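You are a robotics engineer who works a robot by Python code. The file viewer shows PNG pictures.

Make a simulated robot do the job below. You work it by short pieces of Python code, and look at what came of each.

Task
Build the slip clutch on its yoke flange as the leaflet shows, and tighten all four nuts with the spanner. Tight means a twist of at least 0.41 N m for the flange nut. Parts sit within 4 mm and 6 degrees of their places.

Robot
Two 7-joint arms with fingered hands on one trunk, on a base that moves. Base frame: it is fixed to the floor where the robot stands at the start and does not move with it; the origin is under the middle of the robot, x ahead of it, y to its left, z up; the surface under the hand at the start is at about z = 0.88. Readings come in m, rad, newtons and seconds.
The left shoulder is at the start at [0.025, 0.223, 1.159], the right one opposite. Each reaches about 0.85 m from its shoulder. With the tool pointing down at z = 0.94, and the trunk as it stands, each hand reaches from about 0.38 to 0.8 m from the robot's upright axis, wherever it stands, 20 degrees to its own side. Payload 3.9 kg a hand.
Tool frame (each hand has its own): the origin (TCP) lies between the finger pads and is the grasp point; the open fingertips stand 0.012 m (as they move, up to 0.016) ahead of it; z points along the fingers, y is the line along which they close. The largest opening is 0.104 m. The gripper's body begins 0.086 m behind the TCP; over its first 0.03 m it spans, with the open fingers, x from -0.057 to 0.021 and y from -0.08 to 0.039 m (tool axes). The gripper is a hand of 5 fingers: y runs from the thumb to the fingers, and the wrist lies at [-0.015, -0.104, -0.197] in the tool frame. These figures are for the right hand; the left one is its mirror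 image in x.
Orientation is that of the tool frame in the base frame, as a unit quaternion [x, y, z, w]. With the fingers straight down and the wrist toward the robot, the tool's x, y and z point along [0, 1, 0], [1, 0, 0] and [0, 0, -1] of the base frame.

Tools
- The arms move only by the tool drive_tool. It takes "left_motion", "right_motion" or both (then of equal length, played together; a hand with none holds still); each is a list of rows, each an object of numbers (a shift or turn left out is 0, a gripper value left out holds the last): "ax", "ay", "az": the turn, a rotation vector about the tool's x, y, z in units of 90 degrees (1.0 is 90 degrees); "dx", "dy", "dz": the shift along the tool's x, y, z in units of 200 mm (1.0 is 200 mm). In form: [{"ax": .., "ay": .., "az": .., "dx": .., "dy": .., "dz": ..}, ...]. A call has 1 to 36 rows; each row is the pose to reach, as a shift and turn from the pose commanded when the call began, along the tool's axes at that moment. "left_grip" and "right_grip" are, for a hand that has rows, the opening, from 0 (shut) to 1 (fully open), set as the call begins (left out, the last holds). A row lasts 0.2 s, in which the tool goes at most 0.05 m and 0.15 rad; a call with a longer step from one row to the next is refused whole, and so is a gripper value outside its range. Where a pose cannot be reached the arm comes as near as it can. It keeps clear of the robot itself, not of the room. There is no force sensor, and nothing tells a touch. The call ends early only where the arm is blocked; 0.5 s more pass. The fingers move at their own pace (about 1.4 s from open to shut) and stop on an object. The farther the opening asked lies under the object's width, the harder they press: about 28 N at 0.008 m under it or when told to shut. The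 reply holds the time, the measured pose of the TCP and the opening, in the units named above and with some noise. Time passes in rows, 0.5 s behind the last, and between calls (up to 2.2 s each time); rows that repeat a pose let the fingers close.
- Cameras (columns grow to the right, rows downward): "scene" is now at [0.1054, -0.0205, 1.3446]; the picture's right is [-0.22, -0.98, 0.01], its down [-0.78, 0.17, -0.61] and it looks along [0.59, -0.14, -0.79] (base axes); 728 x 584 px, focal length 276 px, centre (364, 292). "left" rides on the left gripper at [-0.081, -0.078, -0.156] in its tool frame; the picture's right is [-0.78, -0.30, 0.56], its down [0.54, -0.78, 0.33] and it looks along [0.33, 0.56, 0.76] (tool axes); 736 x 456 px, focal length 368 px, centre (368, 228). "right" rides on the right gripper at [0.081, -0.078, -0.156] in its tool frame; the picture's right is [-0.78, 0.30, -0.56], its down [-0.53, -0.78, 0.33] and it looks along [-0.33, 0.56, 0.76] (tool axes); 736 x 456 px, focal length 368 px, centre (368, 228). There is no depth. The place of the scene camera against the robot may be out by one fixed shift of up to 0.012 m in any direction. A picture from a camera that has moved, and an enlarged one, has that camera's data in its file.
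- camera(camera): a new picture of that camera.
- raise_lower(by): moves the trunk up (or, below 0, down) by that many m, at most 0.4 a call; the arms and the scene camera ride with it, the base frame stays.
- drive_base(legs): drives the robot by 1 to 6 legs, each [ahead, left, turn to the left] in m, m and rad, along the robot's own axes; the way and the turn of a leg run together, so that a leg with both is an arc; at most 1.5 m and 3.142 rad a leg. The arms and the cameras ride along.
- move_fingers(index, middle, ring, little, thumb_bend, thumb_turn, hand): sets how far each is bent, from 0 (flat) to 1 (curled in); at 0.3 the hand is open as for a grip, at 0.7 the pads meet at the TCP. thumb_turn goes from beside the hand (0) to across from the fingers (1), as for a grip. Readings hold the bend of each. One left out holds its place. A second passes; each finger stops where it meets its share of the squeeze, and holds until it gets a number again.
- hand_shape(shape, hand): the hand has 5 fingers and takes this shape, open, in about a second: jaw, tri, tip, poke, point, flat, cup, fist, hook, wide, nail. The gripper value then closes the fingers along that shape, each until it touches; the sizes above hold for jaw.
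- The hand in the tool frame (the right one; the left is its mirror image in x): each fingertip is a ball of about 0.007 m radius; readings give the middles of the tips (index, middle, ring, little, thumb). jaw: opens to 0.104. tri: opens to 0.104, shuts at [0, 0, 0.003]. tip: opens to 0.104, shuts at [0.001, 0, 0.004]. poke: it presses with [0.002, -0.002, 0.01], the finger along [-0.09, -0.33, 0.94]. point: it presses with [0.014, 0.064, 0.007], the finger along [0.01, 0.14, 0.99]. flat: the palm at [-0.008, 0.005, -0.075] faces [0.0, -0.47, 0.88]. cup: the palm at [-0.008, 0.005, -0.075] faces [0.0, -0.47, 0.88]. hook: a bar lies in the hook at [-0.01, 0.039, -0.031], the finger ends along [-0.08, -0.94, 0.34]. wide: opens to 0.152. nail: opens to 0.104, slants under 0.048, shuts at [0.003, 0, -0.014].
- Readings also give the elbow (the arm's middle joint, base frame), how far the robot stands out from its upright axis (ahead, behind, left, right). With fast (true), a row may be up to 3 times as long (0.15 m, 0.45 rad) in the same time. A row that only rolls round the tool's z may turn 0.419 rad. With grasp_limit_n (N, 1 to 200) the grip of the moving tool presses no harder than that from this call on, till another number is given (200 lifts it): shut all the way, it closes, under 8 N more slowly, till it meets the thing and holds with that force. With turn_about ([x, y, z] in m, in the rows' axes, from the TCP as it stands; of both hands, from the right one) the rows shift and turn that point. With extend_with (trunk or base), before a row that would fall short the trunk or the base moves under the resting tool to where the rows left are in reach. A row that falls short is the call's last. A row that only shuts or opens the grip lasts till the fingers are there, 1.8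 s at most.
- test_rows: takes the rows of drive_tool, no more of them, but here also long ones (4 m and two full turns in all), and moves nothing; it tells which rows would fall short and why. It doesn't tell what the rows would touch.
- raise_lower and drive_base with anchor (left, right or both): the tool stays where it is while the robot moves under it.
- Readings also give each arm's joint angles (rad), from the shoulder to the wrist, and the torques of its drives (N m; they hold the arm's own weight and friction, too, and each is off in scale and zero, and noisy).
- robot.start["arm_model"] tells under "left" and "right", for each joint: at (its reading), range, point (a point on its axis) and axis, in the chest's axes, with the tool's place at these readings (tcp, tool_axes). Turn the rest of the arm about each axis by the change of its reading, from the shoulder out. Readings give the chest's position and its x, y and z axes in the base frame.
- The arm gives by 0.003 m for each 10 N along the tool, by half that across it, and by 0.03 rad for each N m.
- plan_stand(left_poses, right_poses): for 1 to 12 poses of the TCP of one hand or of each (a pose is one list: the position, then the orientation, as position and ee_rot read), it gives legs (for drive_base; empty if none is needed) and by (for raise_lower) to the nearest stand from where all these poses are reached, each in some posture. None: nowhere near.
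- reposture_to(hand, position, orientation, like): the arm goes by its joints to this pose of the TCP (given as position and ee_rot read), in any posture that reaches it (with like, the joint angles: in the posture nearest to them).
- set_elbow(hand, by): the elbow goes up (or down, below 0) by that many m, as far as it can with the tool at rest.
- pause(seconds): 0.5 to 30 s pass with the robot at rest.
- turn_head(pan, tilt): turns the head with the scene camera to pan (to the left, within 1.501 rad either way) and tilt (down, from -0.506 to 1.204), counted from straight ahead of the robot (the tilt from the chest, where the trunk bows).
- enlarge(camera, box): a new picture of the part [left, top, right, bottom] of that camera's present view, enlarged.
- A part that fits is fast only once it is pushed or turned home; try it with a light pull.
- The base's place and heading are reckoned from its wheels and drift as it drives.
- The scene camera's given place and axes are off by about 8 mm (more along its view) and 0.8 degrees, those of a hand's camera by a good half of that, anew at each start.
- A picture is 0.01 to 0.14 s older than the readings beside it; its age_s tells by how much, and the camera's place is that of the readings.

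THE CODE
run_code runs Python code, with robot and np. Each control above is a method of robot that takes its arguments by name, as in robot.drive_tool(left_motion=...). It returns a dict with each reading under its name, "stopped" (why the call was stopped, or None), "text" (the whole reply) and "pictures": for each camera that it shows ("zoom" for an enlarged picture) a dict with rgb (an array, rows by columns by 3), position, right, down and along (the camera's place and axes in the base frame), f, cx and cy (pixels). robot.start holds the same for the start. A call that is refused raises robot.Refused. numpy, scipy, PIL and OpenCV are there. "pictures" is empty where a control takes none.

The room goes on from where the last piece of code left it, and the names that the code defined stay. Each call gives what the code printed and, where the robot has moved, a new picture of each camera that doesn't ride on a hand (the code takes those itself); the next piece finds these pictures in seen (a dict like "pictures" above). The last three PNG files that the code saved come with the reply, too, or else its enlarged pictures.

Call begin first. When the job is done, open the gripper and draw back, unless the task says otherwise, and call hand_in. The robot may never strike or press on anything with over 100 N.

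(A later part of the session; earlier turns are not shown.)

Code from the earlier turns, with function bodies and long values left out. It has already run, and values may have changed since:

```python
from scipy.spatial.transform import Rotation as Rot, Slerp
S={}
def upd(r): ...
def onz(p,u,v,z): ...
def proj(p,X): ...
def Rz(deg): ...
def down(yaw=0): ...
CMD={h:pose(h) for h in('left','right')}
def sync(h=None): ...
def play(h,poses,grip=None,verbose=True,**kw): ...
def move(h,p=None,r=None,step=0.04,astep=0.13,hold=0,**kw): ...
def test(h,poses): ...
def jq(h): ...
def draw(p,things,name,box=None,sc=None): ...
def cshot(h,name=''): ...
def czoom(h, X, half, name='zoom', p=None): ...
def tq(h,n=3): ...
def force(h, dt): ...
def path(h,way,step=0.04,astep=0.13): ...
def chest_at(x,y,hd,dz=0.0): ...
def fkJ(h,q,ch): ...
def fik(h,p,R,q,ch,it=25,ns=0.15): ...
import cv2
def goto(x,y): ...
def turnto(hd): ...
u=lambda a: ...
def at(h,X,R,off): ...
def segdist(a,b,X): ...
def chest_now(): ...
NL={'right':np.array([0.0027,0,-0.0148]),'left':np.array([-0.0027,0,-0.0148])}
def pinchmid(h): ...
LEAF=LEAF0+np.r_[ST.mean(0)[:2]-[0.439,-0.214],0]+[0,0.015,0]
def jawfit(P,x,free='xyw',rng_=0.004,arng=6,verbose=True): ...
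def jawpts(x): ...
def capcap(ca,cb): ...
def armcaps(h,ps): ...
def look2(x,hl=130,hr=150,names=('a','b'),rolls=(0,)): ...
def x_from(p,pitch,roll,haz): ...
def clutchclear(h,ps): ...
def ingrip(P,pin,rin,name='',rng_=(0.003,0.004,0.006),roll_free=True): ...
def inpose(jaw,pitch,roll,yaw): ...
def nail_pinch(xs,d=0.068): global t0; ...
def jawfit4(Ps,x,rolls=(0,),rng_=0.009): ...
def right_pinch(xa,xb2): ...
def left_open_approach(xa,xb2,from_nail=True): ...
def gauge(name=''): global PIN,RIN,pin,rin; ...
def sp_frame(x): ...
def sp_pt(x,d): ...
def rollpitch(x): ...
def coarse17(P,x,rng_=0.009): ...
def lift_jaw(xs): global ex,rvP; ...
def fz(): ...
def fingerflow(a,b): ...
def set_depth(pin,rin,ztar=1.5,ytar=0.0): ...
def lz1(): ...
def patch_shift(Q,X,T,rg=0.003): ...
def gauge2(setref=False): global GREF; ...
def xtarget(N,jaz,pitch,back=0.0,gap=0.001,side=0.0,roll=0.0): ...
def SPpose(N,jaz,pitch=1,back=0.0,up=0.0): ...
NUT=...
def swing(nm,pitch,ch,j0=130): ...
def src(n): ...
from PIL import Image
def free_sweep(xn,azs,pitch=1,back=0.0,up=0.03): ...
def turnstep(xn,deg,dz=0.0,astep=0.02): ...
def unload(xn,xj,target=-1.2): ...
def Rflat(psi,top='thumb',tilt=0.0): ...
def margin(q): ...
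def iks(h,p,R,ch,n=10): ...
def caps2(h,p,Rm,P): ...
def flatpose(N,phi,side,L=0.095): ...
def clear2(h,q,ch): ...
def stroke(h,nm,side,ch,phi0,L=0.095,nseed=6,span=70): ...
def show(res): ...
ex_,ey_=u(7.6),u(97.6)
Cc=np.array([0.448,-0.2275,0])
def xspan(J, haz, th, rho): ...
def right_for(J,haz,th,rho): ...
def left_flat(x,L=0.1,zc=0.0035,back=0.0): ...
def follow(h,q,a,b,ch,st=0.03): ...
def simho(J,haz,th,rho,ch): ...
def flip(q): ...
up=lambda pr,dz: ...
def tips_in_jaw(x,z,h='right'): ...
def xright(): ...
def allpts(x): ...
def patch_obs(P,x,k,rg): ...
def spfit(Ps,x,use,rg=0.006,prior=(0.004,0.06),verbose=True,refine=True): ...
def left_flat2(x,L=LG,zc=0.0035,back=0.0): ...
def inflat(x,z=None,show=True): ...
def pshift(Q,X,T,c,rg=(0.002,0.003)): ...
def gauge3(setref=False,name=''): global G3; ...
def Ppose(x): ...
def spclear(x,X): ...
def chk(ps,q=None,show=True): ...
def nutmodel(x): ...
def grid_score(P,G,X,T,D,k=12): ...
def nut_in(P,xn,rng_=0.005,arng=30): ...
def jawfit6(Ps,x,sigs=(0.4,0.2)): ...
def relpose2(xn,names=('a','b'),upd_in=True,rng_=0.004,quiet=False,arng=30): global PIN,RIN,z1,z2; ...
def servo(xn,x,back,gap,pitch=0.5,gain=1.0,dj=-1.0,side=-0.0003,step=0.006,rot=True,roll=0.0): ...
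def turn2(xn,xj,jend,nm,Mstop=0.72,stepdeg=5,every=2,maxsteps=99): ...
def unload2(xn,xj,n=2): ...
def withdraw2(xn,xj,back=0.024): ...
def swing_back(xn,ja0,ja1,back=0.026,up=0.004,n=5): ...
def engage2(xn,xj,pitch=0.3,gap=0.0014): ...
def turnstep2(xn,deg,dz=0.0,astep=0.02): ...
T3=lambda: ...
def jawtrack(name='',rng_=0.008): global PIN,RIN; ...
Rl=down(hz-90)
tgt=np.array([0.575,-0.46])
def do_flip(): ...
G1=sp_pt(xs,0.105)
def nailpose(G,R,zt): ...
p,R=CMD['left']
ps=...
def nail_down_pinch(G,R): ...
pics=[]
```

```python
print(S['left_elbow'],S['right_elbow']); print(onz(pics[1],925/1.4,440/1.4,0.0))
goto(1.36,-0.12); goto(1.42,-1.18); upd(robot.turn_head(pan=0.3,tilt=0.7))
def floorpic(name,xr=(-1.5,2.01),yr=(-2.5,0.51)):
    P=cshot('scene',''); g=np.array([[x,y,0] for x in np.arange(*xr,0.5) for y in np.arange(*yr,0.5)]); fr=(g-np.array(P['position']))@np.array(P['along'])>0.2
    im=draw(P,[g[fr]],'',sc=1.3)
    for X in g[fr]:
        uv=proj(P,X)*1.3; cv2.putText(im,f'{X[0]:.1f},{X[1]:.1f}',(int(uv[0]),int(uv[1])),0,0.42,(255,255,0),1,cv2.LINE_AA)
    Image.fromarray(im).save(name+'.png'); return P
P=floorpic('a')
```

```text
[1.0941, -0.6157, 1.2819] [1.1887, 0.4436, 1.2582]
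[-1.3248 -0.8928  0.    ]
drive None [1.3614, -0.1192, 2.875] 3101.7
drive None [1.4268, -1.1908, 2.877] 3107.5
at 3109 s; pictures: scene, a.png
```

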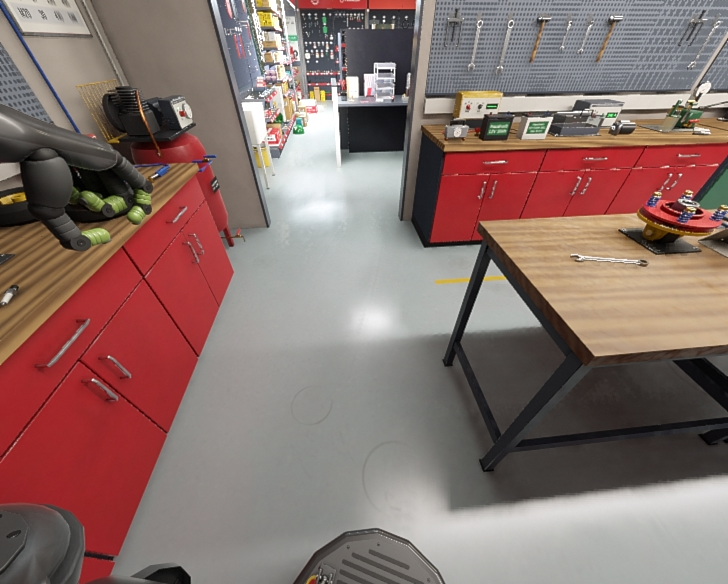

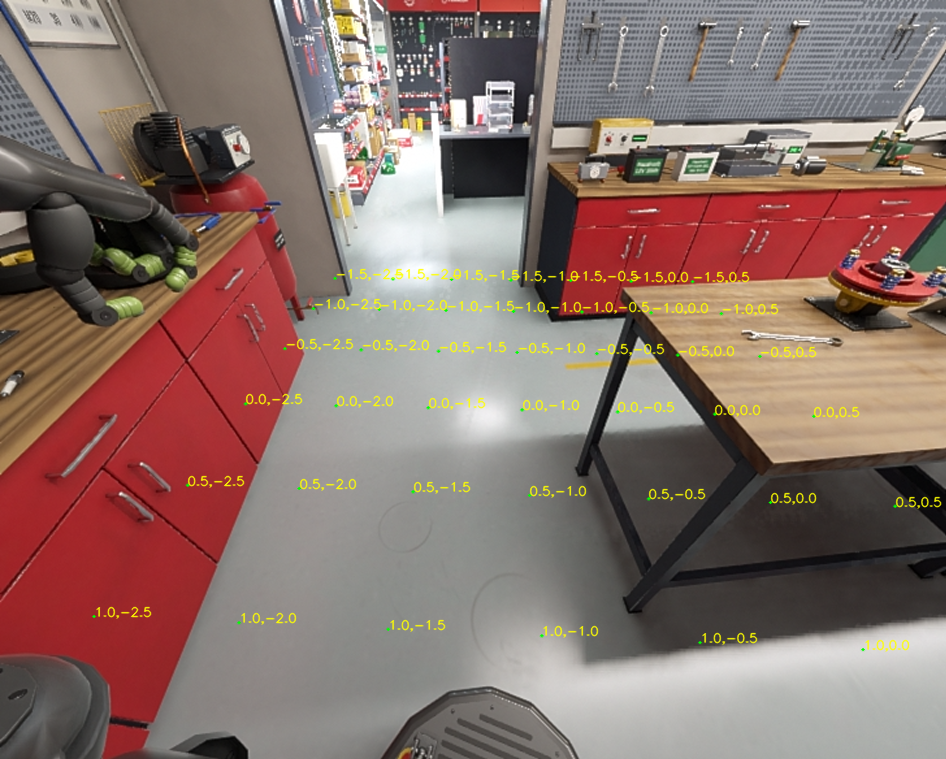

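```python
goto(0.65,-1.38); turnto(90); goto(-0.16,-1.36); turnto(7.6); goto(-0.17,-0.75)
upd(robot.turn_head(pan=0.3,tilt=0.75)); P=cshot('scene','')
E=np.array([[0.327,-0.792,0.88],[0.285,-0.495,0.88],[0.25,-0.23,0.88],[0.945,-0.71,0.88]])
draw(P,[np.array([NUT[k][:3] for k in 'ABCD']),E,LEAF[::3],np.r_[tgt,0.885]],'a',sc=1.5);
```

```text
drive None [0.649, -1.3917, 2.876] 3113.4
drive None [0.6511, -1.395, 1.574] 3116.9
drive None [-0.1626, -1.3577, 1.569] 3121.7
drive None [-0.1599, -1.3579, 0.137] 3125.4
drive None [-0.1706, -0.7522, 0.128] 3129.2
at 3130 s; pictures: scene, a.png
```

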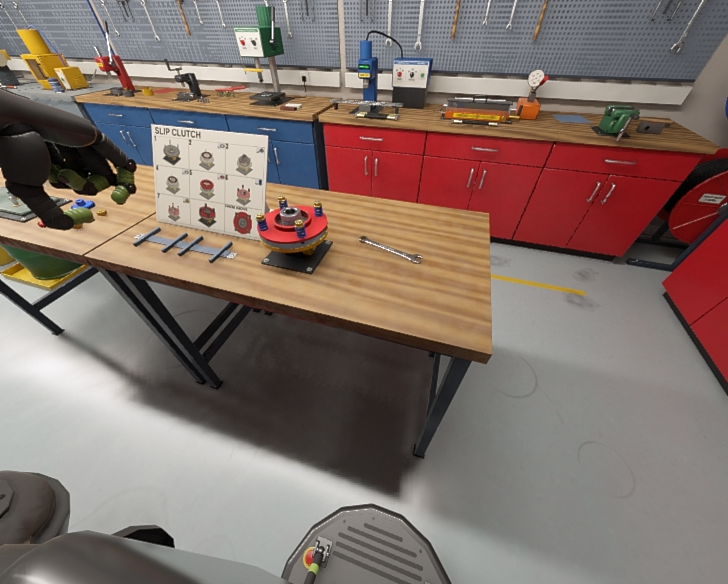

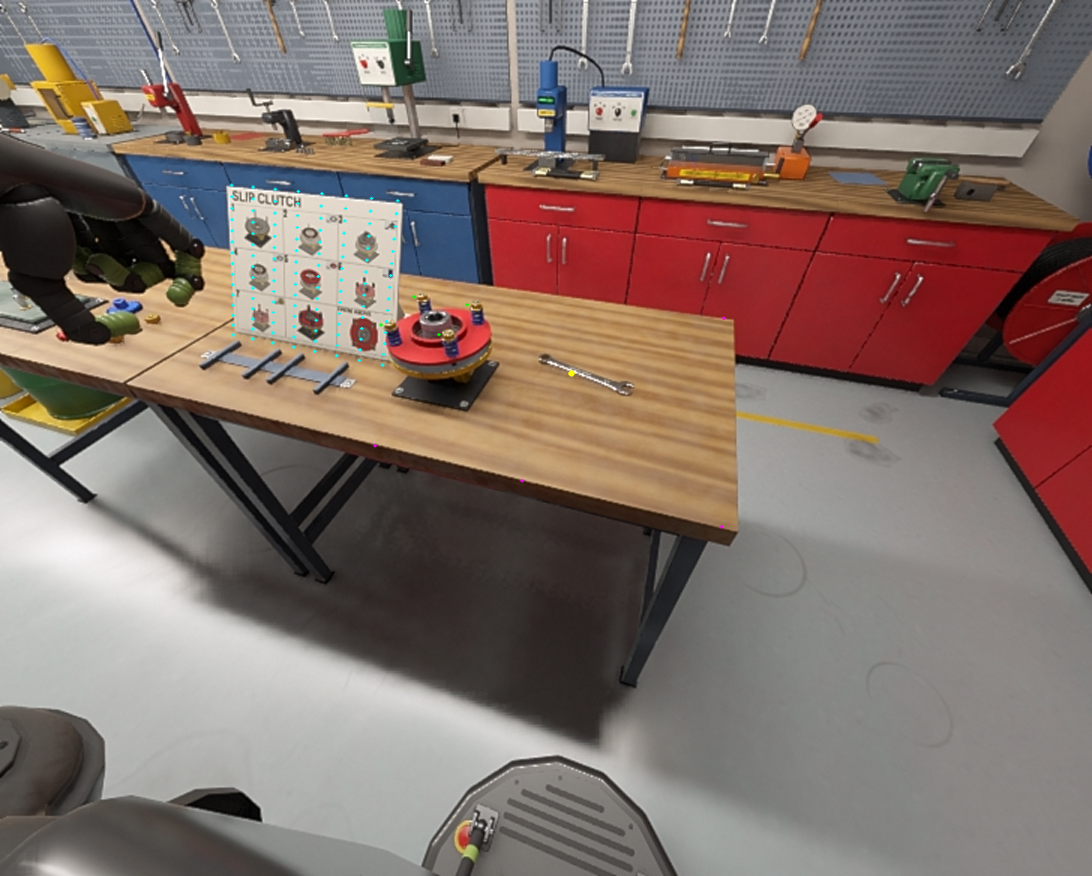

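```python
QLF=np.array([1.07,1.29,-0.93,1.5,-1.38,1.54,-2.63]); QLD=np.array([0.84,1.35,-1.19,2.28,-2.59,1.27,-1.68])
def simho2(J,haz,bx,by,H,th=21,rho=50):
    ch=chest_at(bx,by,H,0.02); qr=jq('right'); p,Rm,_,_=fkJ('right',qr,ch); r_now=(p,Rot.from_matrix(Rm))
    r0=right_for(J,haz,11,0); st=(r0[0]+0.15*u(haz)+[0,0,0.1],r0[1]); qr,e0,_=follow('right',qr,r_now,st,ch); qr,e0,m0=follow('right',qr,st,r0,ch); c0=clear2('right',qr,ch)
    r1=right_for(J,haz,th,rho); qr,e1,m1=follow('right',qr,r0,r1,ch); cr=clear2('right',qr,ch)
    x=xspan(J,haz,th,rho); l0=(np.r_[sp_pt(xspan(J,haz,0,0),0.068)[:2],0.875],down(haz+90)); ql,e_,_=fik('left',*l0,QLD,ch,it=60); md=margin(ql); cd=clear2('left',ql,ch)
    l1=left_flat(x,back=0.06); ql,e2,m2=follow('left',ql,l0,l1,ch); l2=left_flat(x); ql,e3,m3=follow('left',ql,l1,l2,ch); cl=clear2('left',ql,ch)
    print(J,haz,(bx,by,H),f'| R err {max(e0,e1)*1000:.1f} mg {min(m0,m1):.2f} tab {min(cr[2],c0[2]):.3f} | L down err {e_*1000:.1f} mg {md:.2f} clutch {cd[0]:.3f} | flat err {max(e2,e3)*1000:.1f} mg {min(m2,m3):.2f} clutch {cl[0]:.3f} leaf {min(cl[1],cd[1]):.3f}',ql.round(1))
for J,haz,b in [((0.573,-0.575),263,(-0.02,-0.62,-15)),((0.573,-0.575),263,(0.0,-0.7,-10)),((0.47,-0.60),285,(-0.02,-0.75,-5)),((0.47,-0.60),275,(-0.02,-0.72,-15)),((0.47,-0.58),285,(-0.02,-0.8,-5)),((0.45,-0.58),275,(-0.03,-0.68,-20)),((0.5,-0.58),270,(-0.02,-0.7,-20))]:
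    simho2(np.array(J),haz,*b)
```

```text
[ 0.573 -0.575] 263 (-0.02, -0.62, -15) | R err 0.0 mg 0.45 tab -0.001 | L down err 0.0 mg 0.51 clutch 0.034 | flat err 26.4 mg 0.00 clutch 0.040 leaf 0.201 [ 1.4  0.7 -1.4  0.9 -1.4  1.5 -2.9]
[ 0.573 -0.575] 263 (0.0, -0.7, -10) | R err 0.0 mg 0.43 tab -0.001 | L down err 0.0 mg 0.55 clutch 0.046 | flat err 85.1 mg 0.00 clutch 0.047 leaf 0.235 [ 1.4  0.7 -1.3  0.8 -1.4  1.6 -3. ]
[ 0.47 -0.6 ] 285 (-0.02, -0.75, -5) | R err 0.0 mg 0.55 tab -0.001 | L down err 0.0 mg 0.35 clutch 0.118 | flat err 0.0 mg 0.42 clutch 0.063 leaf 0.276 [ 1.3  1.1 -1.4  1.6 -1.4  1.3 -2.4]
[ 0.47 -0.6 ] 275 (-0.02, -0.72, -15) | R err 0.0 mg 0.46 tab -0.001 | L down err 0.0 mg 0.28 clutch 0.091 | flat err 0.0 mg 0.33 clutch 0.057 leaf 0.255 [ 1.2  1.3 -1.3  1.7 -1.4  1.3 -2.5]
[ 0.47 -0.58] 285 (-0.02, -0.8, -5) | R err 0.0 mg 0.37 tab -0.001 | L down err 0.0 mg 0.37 clutch 0.128 | flat err 0.0 mg 0.33 clutch 0.052 leaf 0.264 [ 1.3  1.2 -1.3  1.5 -1.3  1.4 -2.6]
[ 0.45 -0.58] 275 (-0.03, -0.68, -20) | R err 0.0 mg 0.43 tab -0.001 | L down err 0.0 mg 0.19 clutch 0.083 | flat err 0.0 mg 0.24 clutch 0.054 leaf 0.241 [ 1.1  1.4 -1.2  1.8 -1.4  1.3 -2.4]
[ 0.5  -0.58] 270 (-0.02, -0.7, -20) | R err 0.0 mg 0.32 tab -0.001 | L down err 0.0 mg 0.35 clutch 0.069 | flat err 0.0 mg 0.27 clutch 0.052 leaf 0.227 [ 1.2  1.3 -1.2  1.5 -1.3  1.4 -2.7]
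at 3130 s; pictures: none, as the robot has not moved
```

```python
print('leg',onz(P,420,456,0.0).round(3),'corner',onz(P,492,354,0.88).round(3),'edge',onz(P,250,297,0.88).round(3))
bx,by,bh=S['robot x, y, heading']
for zz_ in (0.2,0.3,0.35):
    print(zz_,[Rz(-np.degrees(bh)).apply(onz(P,*uv,zz_)-[bx,by,0]).round(2) for uv in [(370,503),(310,535),(432,545),(150,527)]])
print('spanner',onz(P,418,259,0.885).round(3),onz(P,363,239,0.885).round(3))
```

```text
leg [ 0.353 -0.771  0.   ] corner [ 0.329 -0.814  0.88 ] edge [ 0.25  -0.229  0.88 ]
0.2 [array([0.26, 0.07, 0.2 ]), array([0.12, 0.23, 0.2 ]), array([ 0.22, -0.15,  0.2 ]), array([-0.02,  0.75,  0.2 ])]
0.3 [array([0.25, 0.07, 0.3 ]), array([0.12, 0.22, 0.3 ]), array([ 0.21, -0.13,  0.3 ]), array([-0.01,  0.69,  0.3 ])]
0.35 [array([0.24, 0.07, 0.35]), array([0.12, 0.21, 0.35]), array([ 0.2 , -0.12,  0.35]), array([-0.  ,  0.66,  0.35])]
spanner [ 0.573 -0.578  0.885] [ 0.602 -0.387  0.885]
at 3130 s; pictures: none, as the robot has not moved
```

```python
turnto(-8); goto(-0.025,-0.72); upd(robot.turn_head(pan=0.4,tilt=0.75))
xs=x_from(np.r_[0.573,-0.578,0.8865],0,0,261); G1=sp_pt(xs,0.075); Rl=down(261+90)
ps=path('left',[(np.array([0.50,-0.50,1.1]),Rl),(np.r_[G1[:2],0.95],Rl)],0.04,0.12); print(clutchclear('left',ps).min(),test('left',ps)[:100]); play('left',ps)
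z=czoom('left',xs[:3],130,''); c=coarse17(z,xs,0.02); print(c); xs[:3]=onz(z,*proj(z,c[1]),0.8865); xs=jawfit(z,xs,'xyw',rng_=0.002,arng=9)
draw(z,[jawpts(xs),np.array([sp_pt(xs,d) for d in (0.03,0.05,0.068)])],'a',sc=1);
```

```text
drive None [-0.1729, -0.748, -0.131] 3131.6
drive None [-0.0191, -0.7264, -0.137] 3133.6
0.152 every row is in reach
left fingertips at the last pose, as now bent (base frame): [[0.602, -0.51, 0.
left at [ 0.5822 -0.5076  0.9489] err mm [ 1.9 -4.4 -1.1] deg [ 0.2  0.1 -0.2] w 0.0292 t 3137.5
(np.float64(0.6617278793487277), array([ 0.5713, -0.5835,  0.8834]))
jaw [ 0.5705 -0.5836  0.8865] az -82.3 tilt [0. 0.] score 0.657
at 3137 s; pictures: scene, a.png
```

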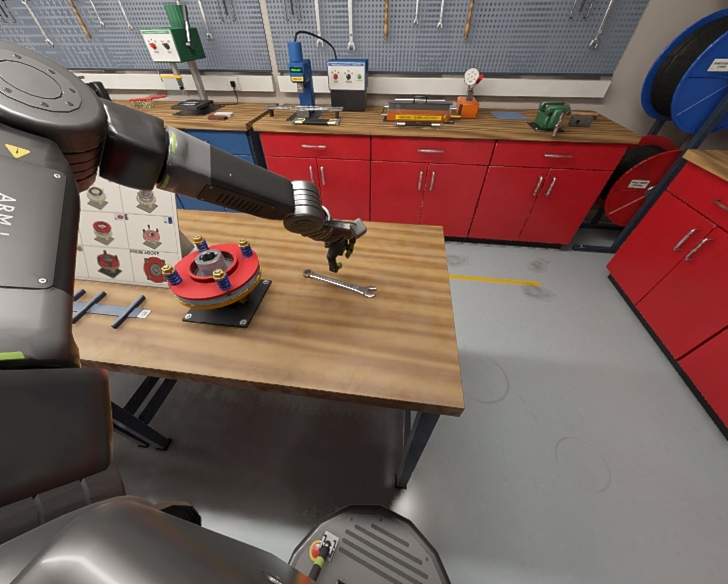

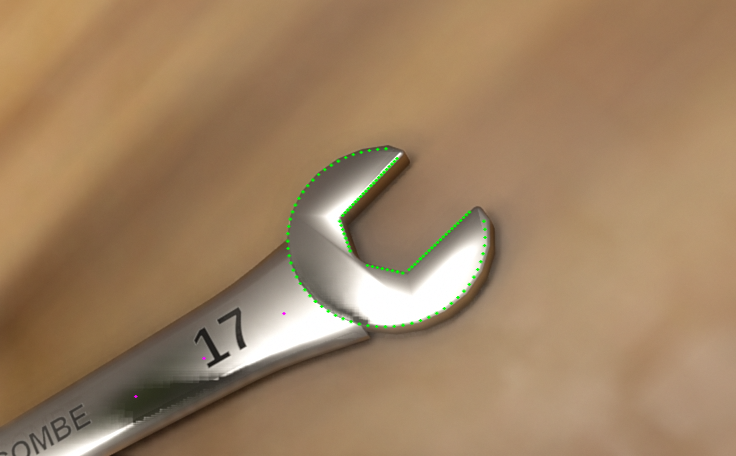

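```python
sync('left'); xs=nail_pinch(xs,0.075); assert S['left_width']>0.009
p,R=CMD['left']; move('left',p+[0,0,0.0042],step=0.004,verbose=False); p,R=CMD['left']
xt=x_from(np.r_[0.478,-0.60,0.8865],0,0,283); Gt=sp_pt(xt,0.075); Rt=down(285+90); pt=np.r_[at('left',Gt,Rt,NL['left'])[:2],p[2]]
ps=path('left',[(pt,Rt)],0.01,0.04); print(len(ps),clutchclear('left',ps).min()); play('left',ps); print(S['left_width'])
play('left',[CMD['left']],grip=0.28,verbose=False); move('left',CMD['left'][0]+[0,0,0.03],step=0.012,verbose=False)
xs=xt.copy(); z=czoom('left',xs[:3],130,''); c=coarse17(z,xs,0.012); print(c); xs[:3]=onz(z,*proj(z,c[1]),0.8865); xs=jawfit(z,xs,'xyw',rng_=0.002,arng=12)
draw(z,[jawpts(xs)],'a',sc=1);
move('left',np.array([0.42,-0.53,1.08]),down(5),step=0.04)
```

```text
clutch clearance 0.129
jaw [ 0.5711 -0.5845  0.8865] az -83.0 tilt [0. 0.] score 0.669
err [ 0.0016 -0.0047 -0.0169]
[ 0.577  -0.5089  0.8873] [-0.2 -0.   0.6]
[ 0.5776 -0.5087  0.8872] [-0.6  0.5  3.7]
left at [ 0.5783 -0.507   0.8738] err mm [-0.8  3.7  1.9] deg [-0.1 -0.1  0. ] w 0.0124 t 3145.4
13 0.128
left at [ 0.4547 -0.5224  0.8768] err mm [-1.3  2.9  0.7] deg [-0.2 -0.3 -0. ] w 0.012 t 3149.5
0.012
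(np.float64(0.6667712259303613), array([ 0.4761, -0.5973,  0.887 ]))
jaw [ 0.4765 -0.597   0.8865] az -61.2 tilt [0. 0.] score 0.625
left at [ 0.4173 -0.5263  1.082 ] err mm [-2.7  3.7  2. ] deg [-0.2 -0.  -0.1] w 0.0294 t 3154.0
at 3154 s; pictures: scene, a.png
```

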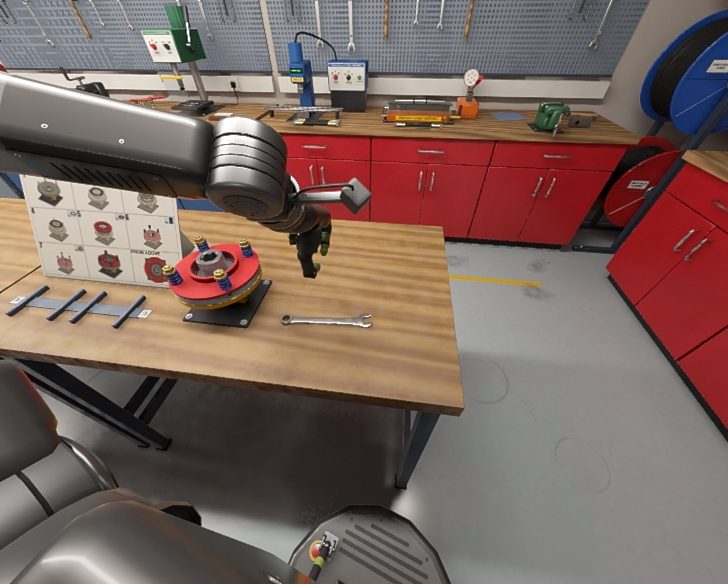

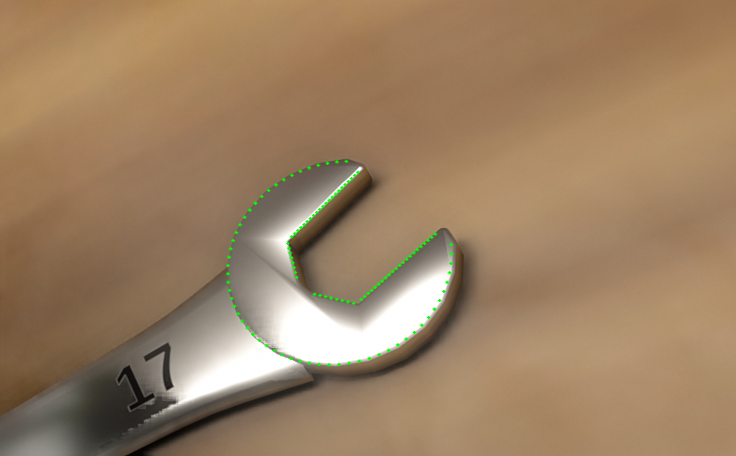

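```python
P=cshot('scene',''); bx,by,bh=S['robot x, y, heading']; SC=Rz(-np.degrees(bh)).apply(np.array(P['position'])-[bx,by,0]); print(SC,chest_now()[0])
QA=np.array([1.36,1.11,-1.45,1.68,-1.1,0.71,-0.76])
def rate(nm,phis,bx,by,H,dz=0.02,L=0.108,ret=False):
    ch=chest_at(bx,by,H,dz); cam=np.array([bx,by,0])+Rz(H).apply(SC)+[0,0,dz-(chest_now()[0][2]-1.16)]; N=NUT[nm]; i0=np.argmin(np.abs(np.array(phis)-(H+195))); out={}
    def pz(ph,b=0):
        p,R=flatpose(N,ph,1,L); return p+b*u(ph+16),Rot.from_rotvec(np.radians(-8)*-u(ph)*-1)*R
    q0,e,_=fik('left',*pz(phis[i0]),QA,ch,it=60)
    for rg in (range(i0,len(phis)),range(i0,-1,-1)):
        q=q0
        for i in rg:
            q,e,_=fik('left',*pz(phis[i]),q,ch,it=18); q2,e2,_=fik('left',*pz(phis[i],0.025),q,ch,it=12); c=clear2('left',q,ch)
            p,Rm,J_,P_=fkJ('left',q2,ch); los=min(segdist(a,b,np.linspace(N[:3],cam,40))-r for a,b,r in caps2('left',p,Rm,P_)[:6])
            out[phis[i]]=(min(margin(q),margin(q2)) if max(e,e2)<0.002 else -1,c[0],c[1],los,q.copy(),P_[3].copy())
    if ret: return out
    return ' '.join(f'{k}:{v[0]:.2f}/{v[1]*1000:.0f}/{v[2]*1000:.0f}/{v[3]*1000:.0f}' for k,v in sorted(out.items()))
print('phi: margin/clutch/leaflet/sight')
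for exx,eyy,H in [(-0.56,0.05,7.6),(-0.56,0.2,7.6),(-0.62,0.1,7.6),(-0.62,0.25,0),(-0.66,0.0,15),(-0.66,0.15,7.6)]:
    b=Cc+exx*ex_+eyy*ey_; print((exx,eyy,H)); print('  B',rate('B',[150,170,190,210,230,250],b[0],b[1],H)); print('  C',rate('C',[170,190,210,230,250,270],b[0],b[1],H))
```

```text
[0.0931 0.0413 1.3862] [-0.0435 -0.7203  1.1872]
phi: margin/clutch/leaflet/sight
(-0.56, 0.05, 7.6)
  B 150:0.47/70/99/76 170:0.60/66/141/57 190:0.36/56/185/46 210:0.25/43/217/38 230:0.30/28/231/2 250:0.45/18/232/-16
  C 170:0.67/23/146/46 190:0.48/43/190/39 210:0.45/60/235/3 230:0.45/69/266/-7 250:0.20/69/288/-32 270:-1.00/62/316/-46
(-0.56, 0.2, 7.6)
  B 150:0.62/70/99/53 170:0.73/66/141/42 190:0.56/56/185/32 210:0.56/43/217/-8 230:0.33/28/231/-12 250:0.08/18/232/-33
  C 170:0.52/23/146/30 190:0.44/43/190/1 210:0.23/60/235/-18 230:-1.00/69/276/-20 250:-1.00/-6/207/-38 270:-1.00/-6/98/-15
(-0.62, 0.1, 7.6)
  B 150:0.41/70/99/66 170:0.77/66/141/46 190:0.62/56/185/36 210:0.53/43/217/18 230:0.58/28/231/-17 250:0.41/18/232/-28
  C 170:0.72/23/146/35 190:0.72/43/190/26 210:0.55/60/235/-19 230:0.32/69/276/-21 250:0.06/69/313/-29 270:-1.00/6/235/-39
(-0.62, 0.25, 0)
  B 150:0.56/70/99/46 170:0.80/66/141/33 190:0.76/56/185/20 210:0.58/43/217/-26 230:0.34/28/231/-24 250:0.07/18/232/-33
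  C 170:0.47/23/146/22 190:0.42/43/190/-6 210:0.23/60/235/-31 230:-1.00/69/276/-26 250:-1.00/-10/161/-37 270:-1.00/11/-0/101
(-0.66, 0.0, 15)
  B 150:0.07/70/99/78 170:0.53/66/141/52 190:0.87/56/185/36 210:0.68/43/217/28 230:0.66/28/231/-13 250:0.57/18/232/-24
  C 170:0.65/23/146/40 190:0.76/43/190/29 210:0.68/60/235/8 230:0.47/69/276/-26 250:0.23/69/313/-27 270:-1.00/62/316/-33
(-0.66, 0.15, 7.6)
  B 150:0.34/70/99/57 170:0.74/66/141/38 190:0.84/56/185/28 210:0.72/43/217/2 230:0.50/28/231/-25 250:0.25/18/232/-31
  C 170:0.50/23/146/28 190:0.53/43/190/14 210:0.38/60/235/-36 230:0.15/69/276/-25 250:-1.00/33/282/-41 270:-1.00/-9/43/41
at 3154 s; pictures: none, as the robot has not moved
```

```python
sync(); do_flip()
haz=np.degrees(xs[3])%360-16.2; J=xs[:2].copy(); G1=sp_pt(xs,0.068); Rl=down(haz+90); x=xspan(J,haz,21,50); LG=0.108; l1=left_flat2(x,L=LG,back=0.06); l2=left_flat2(x,L=LG)
print(test('left',[(np.r_[G1[:2],0.875],Rl),(np.r_[G1[:2]+[0,0.03],0.98],Rl),l1,l2,up(l2,0.05)])[:300])
r0=right_for(J,haz,11,0); rst=(r0[0]+0.14*u(haz)+[0,0,0.09],r0[1]); seq=[rst,(r0[0]+0.055*u(haz)+[0,0,0.02],r0[1]),r0]+[right_for(J,haz,21,r) for r in (0,25,54)]
print(test('right',seq)[:300]); print(CMD['right'][0],rst[0],S['right_shape'])
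```

```text
[-0.49  2.18  0.69  2.28  1.36 -1.14  1.46] [-0.49  2.18  0.69  2.28 -1.79  1.14 -1.68] [0.17 0.4  0.17]
None [-0.44  2.21  0.64  2.28 -1.76  1.11 -1.68]
every row is in reach
left fingertips at the last pose, as now bent (base frame): [[0.474, -0.483, 0.964], [0.471, -0.457, 1.0], [0.47, -0.439, 1.003], [0.47, -0.425, 1.003], [0.44, -0.479, 0.993]]
every row is in reach
right fingertips at the last pose, as now bent (base frame): [[0.488, -0.558, 0.98], [0.471, -0.621, 0.983], [0.483, -0.636, 0.983], [0.492, -0.645, 0.983], [0.455, -0.599, 0.929]]
[ 0.3291 -1.0816  1.2192] [ 0.5051 -0.7283  1.0122] tip
at 3159 s; pictures: scene
```

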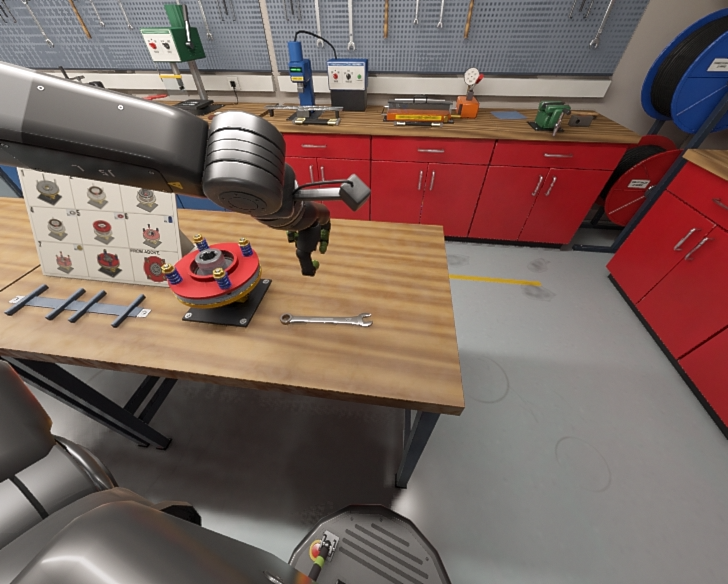

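```python
play('right',path('right',[rst],0.04,0.12),grip=0.56); sync('right')
move('left',np.r_[G1[:2],0.96],Rl,step=0.035,verbose=False); sync('left')
xs=nail_pinch(xs); print(S['left_width'],jq('left').round(2)); assert S['left_width']>0.009
xa,xb2,z1,z2=lift_jaw(xs); print(S['left_width'])
```

```text
right at [ 0.5086 -0.7268  1.011 ] err mm [ 3.5  1.5 -1.2] deg [-0.1  0.3  0. ] w 0.0601 t 3162.2
clutch clearance 0.14
jaw [ 0.4775 -0.5965  0.8865] az -60.4 tilt [0. 0.] score 0.595
err [ 0.0019  0.0033 -0.0165]
[ 0.4576 -0.5304  0.8893] [ 0.2  0.3 -0.1]
[ 0.458  -0.5311  0.888 ] [-0.1  0.3  0.2]
[ 0.4578 -0.5296  0.8883] [0.6 0.2 0.2]
[ 0.4579 -0.5296  0.8871] [-0.   0.9  3.3]
left at [ 0.4569 -0.5276  0.8732] err mm [-1.6 -1.8  1.9] deg [-0.2 -0.   0.4] w 0.0132 t 3172.6
0.0132 [-1.1   2.4   0.58  2.11 -2.41  1.02 -1.05]
left at [ 0.4551 -0.5276  0.8982] err mm [-1.5 -2.7  0.6] deg [0.2 0.1 0.5] w 0.0121 t 3175.8
(np.float64(0.091), (5, 7))
jaw [ 0.4744 -0.5921  0.9254] az -62.1 pitch,roll,haz [10.1, 0.7, -78.4] diff [-1.2 -0.2 -0.3] score 0.635
0.0122
at 3177 s; pictures: scene, a.png, b.png
```

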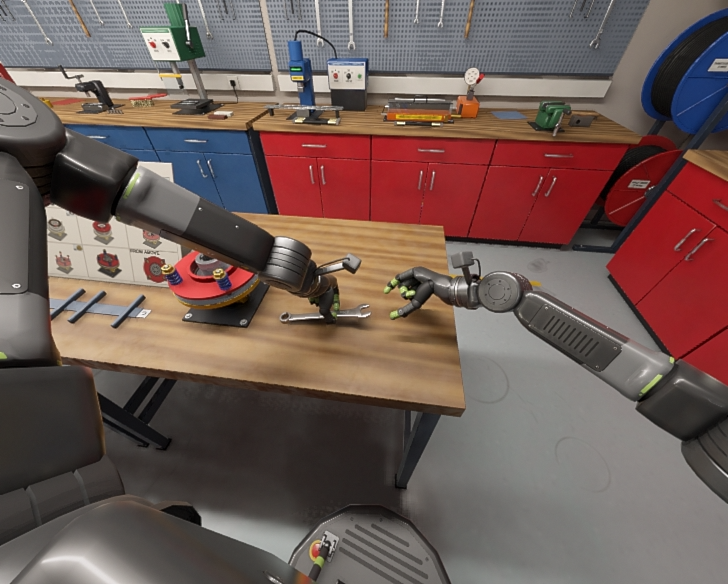

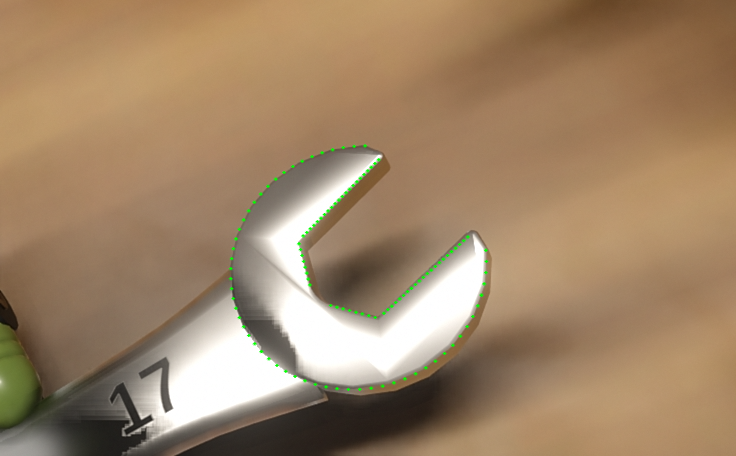

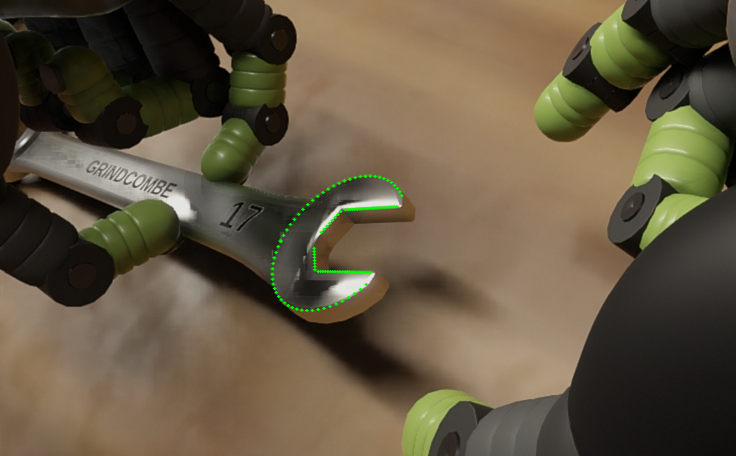

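```python
out=right_pinch(xa,xb2); xa,xb2=out[0],out[1]
xa,xb2,z1,z2=look2((xa+xb2)/2); print(tips_in_jaw(xb2,z2)[[0,4]],S['right_width'])
```

```text
(np.float64(0.048), (5, 7))
right at [ 0.4763 -0.6017  0.9252] err mm [0.  0.  0.9] deg [ 0.2 -0.4 -0.1] w 0.0601 t 3178.5
jaw [ 0.4744 -0.5919  0.9245] az -63.4 pitch,roll,haz [9.7, -4.4, -79.2] diff [-2.   0.3 -0.3] score 0.604
d [-0.0037  0.0097 -0.0041]
right at [ 0.4727 -0.592   0.9208] err mm [0.1 0.1 0.5] deg [ 0.2 -0.3  0. ] w 0.0479 t 3179.3
jaw [ 0.4741 -0.5921  0.9241] az -63.8 pitch,roll,haz [9.5, -4.5, -79.6] diff [-2.2 -0.1 -0.7] score 0.61
d [ 0.0003  0.0002 -0.0006]
right at [ 0.4725 -0.5922  0.9209] err mm [-0.3 -0.3  1. ] deg [ 0.2 -0.5 -0.1] w 0.0337 t 3182.1
jaw [ 0.4735 -0.5918  0.9248] az -64.9 pitch,roll,haz [9.6, -3.5, -80.8] diff [-0.6  0.5  0.2] score 0.597
jaw [ 0.4736 -0.5917  0.9247] az -64.6 pitch,roll,haz [9.3, -3.8, -80.5] diff [-0.5  0.5  0.2] score 0.604
[[ -1.2  24.5  -0.8]
 [ -5.  -23.9  -6.3]] 0.0337
at 3182 s; pictures: scene, a.png, b.png
```

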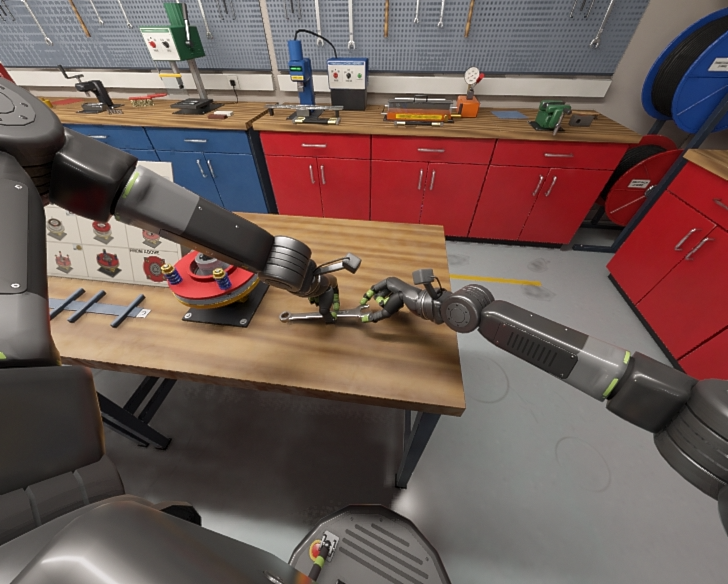

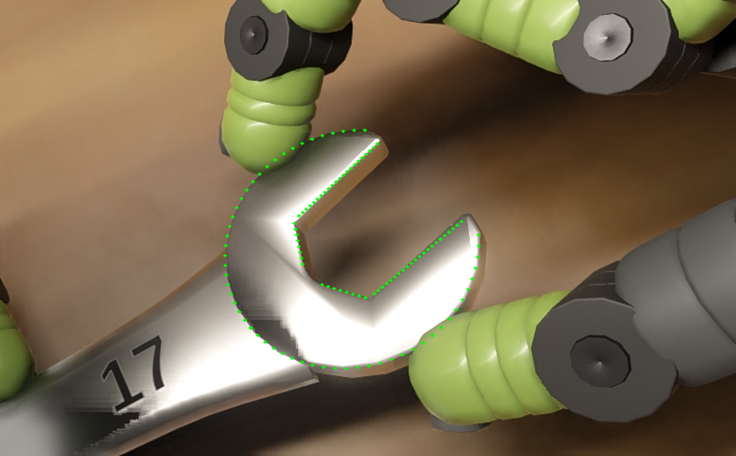

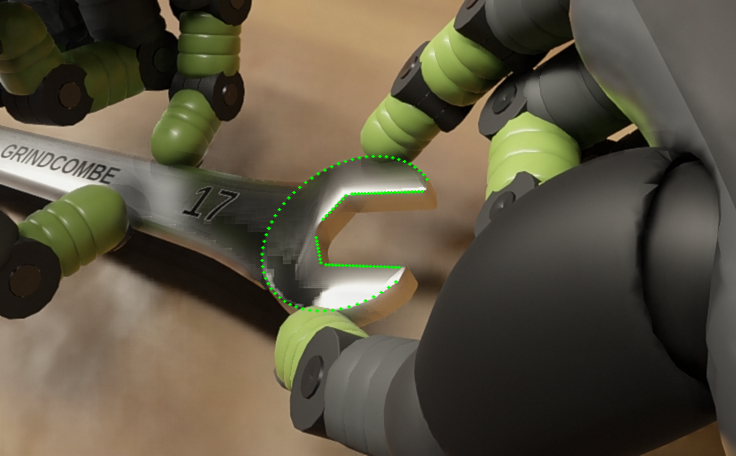

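```python
play('left',[CMD['left']],grip=0.33,verbose=False); move('left',CMD['left'][0]+[0,0,0.035],step=0.012,verbose=False)
xa,xb2,z1,z2=look2((xa+xb2)/2,names=('','b')); print(tips_in_jaw(xb2,z2)[[0,4]],S['right_width'])
xm=(xa+xb2)/2; hz=rollpitch(xm)[2]; xg=xspan(xs[:2],hz,21,50); lw=left_flat2(xg,L=LG,back=0.06); lw=(lw[0]+[0,0,0.01],lw[1])
lhi=(lw[0]+[-0.03,0,0.10],lw[1])
ps=path('left',[(CMD['left'][0]+[0,0.02,0.06],CMD['left'][1]),lhi],0.035,0.14); print(len(ps),clutchclear('left',ps).min(),test('left',ps)[:60])
play('left',ps); print(jq('left').round(2),S['left_elbow'],S['right_width'])
ch=chest_now(); qn,e,P_=fik('left',*lhi,QLF,ch,it=60); print(qn.round(2),e,P_[3]); q=jq('left')
for t in np.linspace(0,1,6):
    qq=q+(qn-q)*t; print(fkJ('left',qq,ch)[0].round(2),np.round(clear2('left',qq,ch)[:3],2))
```

```text
jaw [ 0.4723 -0.5905  0.9222] az -63.7 pitch,roll,haz [8.8, -3.4, -79.6] diff [ 0.8 -0.2  0.1] score 0.61
[[  0.4  22.6   1.8]
 [ -3.7 -25.2  -3.3]] 0.0341
6 0.102 every row is in reach
left fingertips at the last pose, as n
left at [ 0.4563 -0.4628  1.0725] err mm [-3.  -3.3  1.4] deg [-0.1 -0.1  0.4] w 0.0343 t 3187.1
[-0.7   2.16  0.61  1.52 -0.78  1.24 -2.64] [0.2033, -0.2615, 1.3173] 0.0342
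[ 1.64  1.13 -1.35  1.5  -1.26  1.62 -2.42] 2.482534153247273e-16 [ 0.2224 -0.237   1.194 ]
[ 0.46 -0.46  1.07] [0.11 0.28 0.16]
[ 0.43 -0.34  1.1 ] [0.04 0.2  0.18]
[ 0.4  -0.3   1.07] [0.01 0.17 0.15]
[ 0.41 -0.33  1.04] [-0.    0.17  0.12]
[ 0.43 -0.4   1.03] [0.02 0.19 0.11]
[ 0.46 -0.46  1.07] [0.11 0.27 0.16]
at 3187 s; pictures: scene, b.png
```

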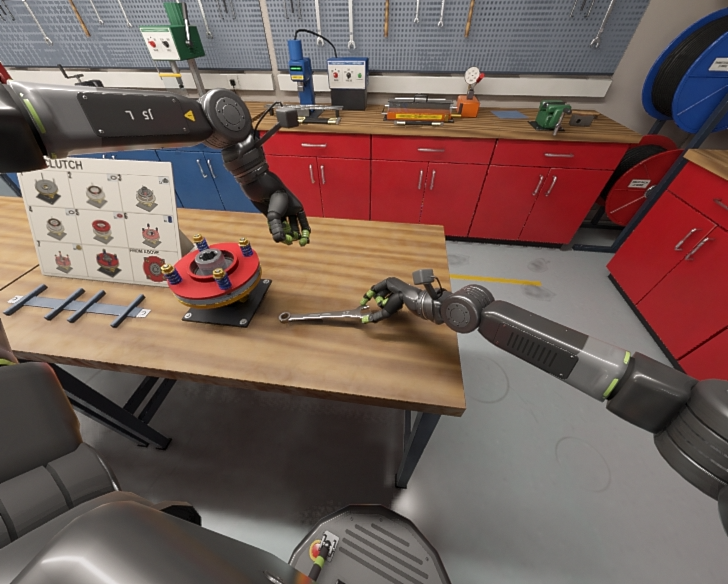

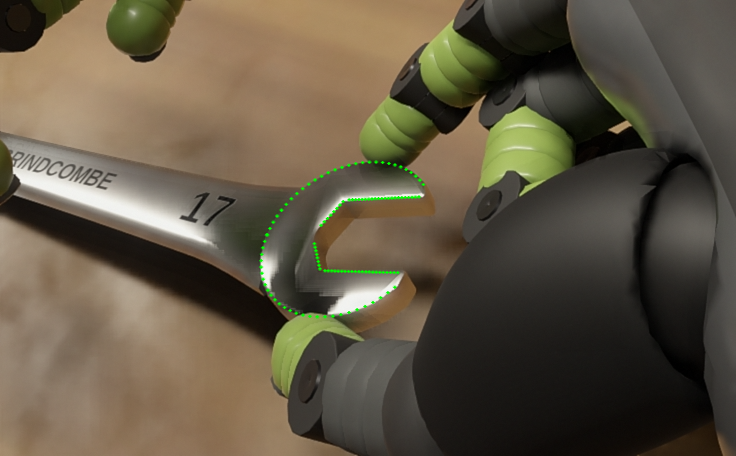

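```python
lhi=(np.array([0.42,-0.47,1.20]),lw[1]); move('left',*lhi,step=0.045,grip=0.28)
ch=chest_now(); qn,e,P_=fik('left',*lhi,QLF,ch,it=60); q=jq('left'); print(q.round(2),qn.round(2),e,P_[3]); cr=armcaps('right',[CMD['right']])[0]
cl=[]
for t in np.linspace(0,1,7):
    qq=q+(qn-q)*t; p_,Rm,J_,P_=fkJ('left',qq,ch); cl.append(list(clear2('left',qq,ch)[:3])+[capcap(caps2('left',p_,Rm,P_),cr)[0]]); print(p_.round(2),np.round(cl[-1],2))
z=czoom('right',xm[:3],150,'b')
```

```text
left at [ 0.4201 -0.4715  1.2004] err mm [ 0.1 -1.5  0.4] deg [-0.1 -0.2  0.6] w 0.0285 t 3188.5
[-0.44  2.2   0.65  1.5  -0.7   1.5  -2.52] [ 2.06  1.1  -1.52  1.49 -1.08  1.81 -2.29] 3.3766115072321297e-16 [ 0.2137 -0.2415  1.2588]
[ 0.42 -0.47  1.2 ] [0.19 0.34 0.24 0.2 ]
[ 0.39 -0.37  1.21] [0.16 0.27 0.24 0.3 ]
[ 0.37 -0.32  1.19] [0.13 0.24 0.24 0.31]
[ 0.37 -0.32  1.16] [0.09 0.23 0.23 0.31]
[ 0.39 -0.37  1.14] [0.08 0.23 0.22 0.28]
[ 0.41 -0.43  1.16] [0.13 0.26 0.24 0.22]
[ 0.42 -0.47  1.2 ] [0.19 0.34 0.24 0.2 ]
at 3189 s; pictures: scene, b.png
```

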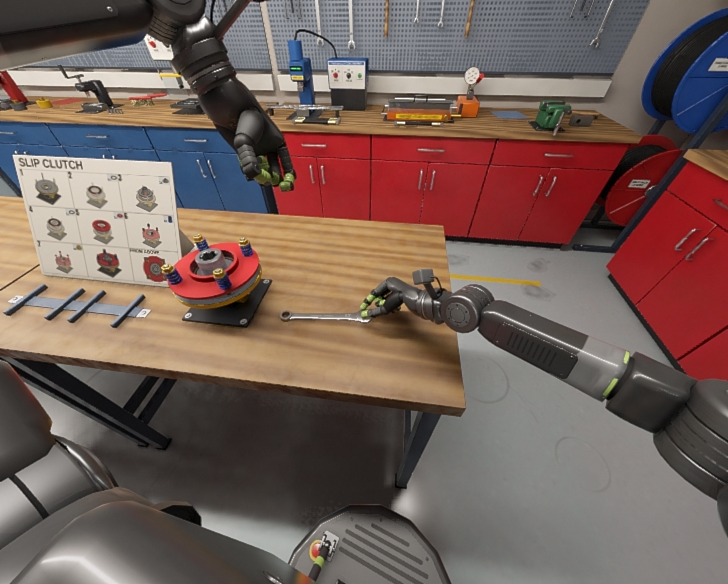

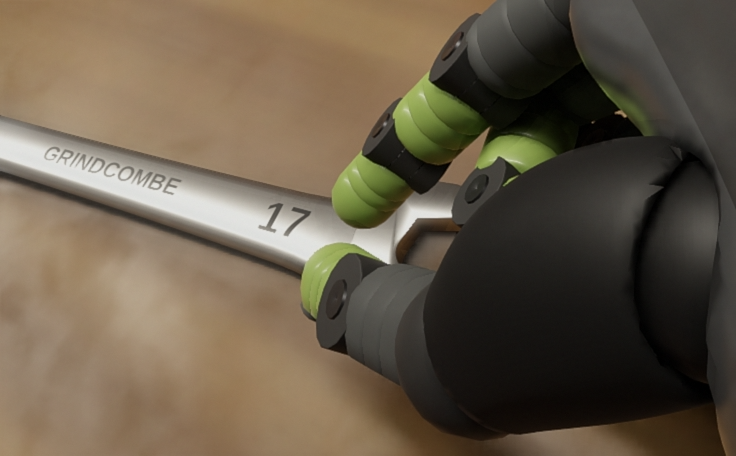

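```python
p,R=CMD['right']; move('right',p+[0,0,0.02],step=0.01,verbose=False); play('right',path('right',[rst],0.03,0.12),grip=0.56); sync('right')
p,R=CMD['left']; r=upd(robot.reposture_to(hand='left',position=p.tolist(),orientation=R.as_quat().tolist(),like=qn.tolist())); print(r['stopped'],jq('left').round(2)); sync('left')
G1=sp_pt(xs,0.068); ps=path('left',[(np.r_[G1[:2]+[0.02,0.02],1.02],Rot.from_rotvec(0.5*(lw[1]*Rl.inv()).as_rotvec())*Rl),(np.r_[G1[:2],0.95],Rl)],0.03,0.1); o,q_=chk(ps); print(q_.round(2),test('left',ps)[:80])
```

```text
right at [ 0.5029 -0.728   1.0141] err mm [-2.2  0.3  1.9] deg [ 0.  -0.5 -0.2] w 0.0574 t 3191.6
None [-1.13  2.04  1.7   1.49 -1.1   1.84 -2.28]
err 0.0 margin 0.18 clutch 0.136 leaflet 0.340 table 0.058 spanner-leaflet 0.341
[-0.86  2.39  0.58  2.17 -2.18  1.01 -1.21] every row is in reach
left fingertips at the last pose, as now bent (base frame)
at 3198 s; pictures: scene
```

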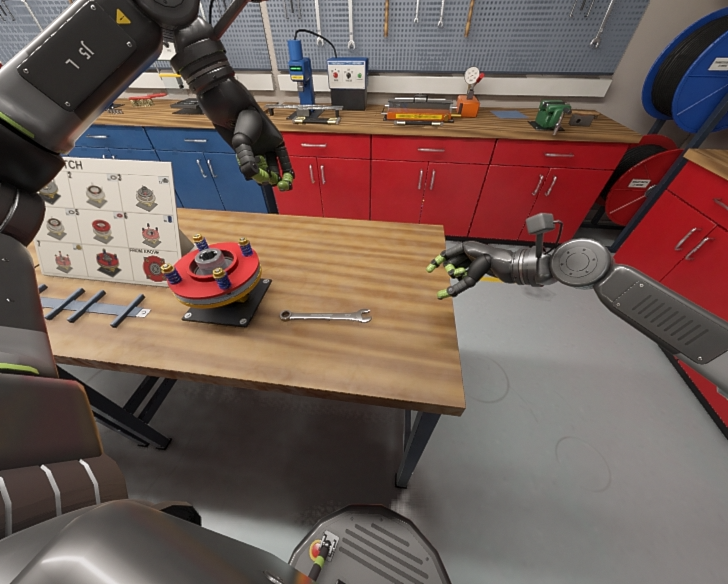

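```python
ch=chest_now(); bx,by,bh=S['robot x, y, heading']; H=np.degrees(bh); QN=np.array([1.19,1.5,-1.0,2.0,-1.74,1.26,-2.46]); q=jq('left')
for a,l,zz_ in [(0.36,0.42,1.18),(0.42,0.3,1.15),(0.45,0.2,1.15),(0.36,0.2,1.15),(0.5,0.35,1.18),(0.35,0.3,1.15)]:
    tg=(np.array([bx,by,0])+Rz(H).apply([a,l,zz_]),down(H+15)); q1,e1,m1=follow('left',q,CMD['left'],tg,ch); q2,e2,P_=fik('left',*tg,QN,ch,it=60)
    T=np.array([fkJ('left',q1+(q2-q1)*t,ch)[0] for t in np.linspace(0,1,9)]); cl=min(clear2('left',q1+(q2-q1)*t,ch)[0] for t in np.linspace(0,1,9))
    print((a,l,zz_),q1.round(2),q2.round(2),f'{e1:.3f} {e2:.3f} dev {np.linalg.norm(T-tg[0],axis=1).max():.2f} sink {tg[0][2]-T[:,2].min():.2f} clutch {cl:.2f}')
```

```text
(0.36, 0.42, 1.18) [ 0.14  1.71  0.49  2.08 -1.61  1.57 -2.36] [ 1.72  1.49 -0.98  2.08 -1.7   1.74 -2.37] 0.000 0.000 dev 0.02 sink 0.01 clutch 0.13
(0.42, 0.3, 1.15) [-0.3   2.17  0.65  2.11 -1.57  1.2  -1.93] [ 2.05  1.16 -1.52  2.11 -1.78  1.64 -1.98] 0.000 0.000 dev 0.14 sink 0.04 clutch 0.07
(0.45, 0.2, 1.15) [-0.55  2.44  0.91  2.02 -1.55  1.22 -1.7 ] [ 2.16  0.83 -1.69  2.02 -1.75  1.58 -1.73] 0.000 0.000 dev 0.26 sink 0.05 clutch 0.06
(0.36, 0.2, 1.15) [-0.35  2.35  0.89  2.31 -1.48  1.28 -1.56] [ 2.27  0.93 -1.66  2.31 -1.62  1.67 -1.55] 0.000 0.000 dev 0.16 sink 0.02 clutch 0.13
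(0.5, 0.35, 1.18) [-0.46  2.23  0.72  1.73 -1.49  1.15 -2.23] [ 2.05  1.07 -1.55  1.73 -1.8   1.55 -2.26] 0.000 0.000 dev 0.22 sink 0.08 clutch 0.05
(0.35, 0.3, 1.15) [-0.07  2.03  0.59  2.33 -1.54  1.33 -1.89] [ 2.08  1.28 -1.41  2.33 -1.68  1.74 -1.9 ] 0.000 0.000 dev 0.07 sink 0.02 clutch 0.12
at 3198 s; pictures: none, as the robot has not moved
```

```python
tg=(np.array([bx,by,0])+Rz(H).apply([0.36,0.42,1.18]),down(H+15)); play('left',path('left',[tg],0.04,0.12)); sync('left'); ch=chest_now()
q2,e2,P_=fik('left',*CMD['left'],QN,ch,it=60); print(jq('left').round(2),q2.round(2))
p,R=CMD['left']; r=upd(robot.reposture_to(hand='left',position=p.tolist(),orientation=R.as_quat().tolist(),like=q2.tolist())); print(r['stopped'],jq('left').round(2),S['left_elbow']); sync('left')
```

```text
left at [ 0.3939 -0.3608  1.18  ] err mm [-0.9 -1.3  0. ] deg [-0.1  0.1 -0.1] w 0.0285 t 3199.5
[-0.71  1.64  1.42  2.08 -1.67  1.69 -2.37] [ 1.73  1.48 -0.99  2.07 -1.7   1.75 -2.37]
None [-1.18  1.65  1.92  2.07 -1.68  1.73 -2.38] [0.1108, -0.1866, 1.2042]
at 3205 s; pictures: scene
```

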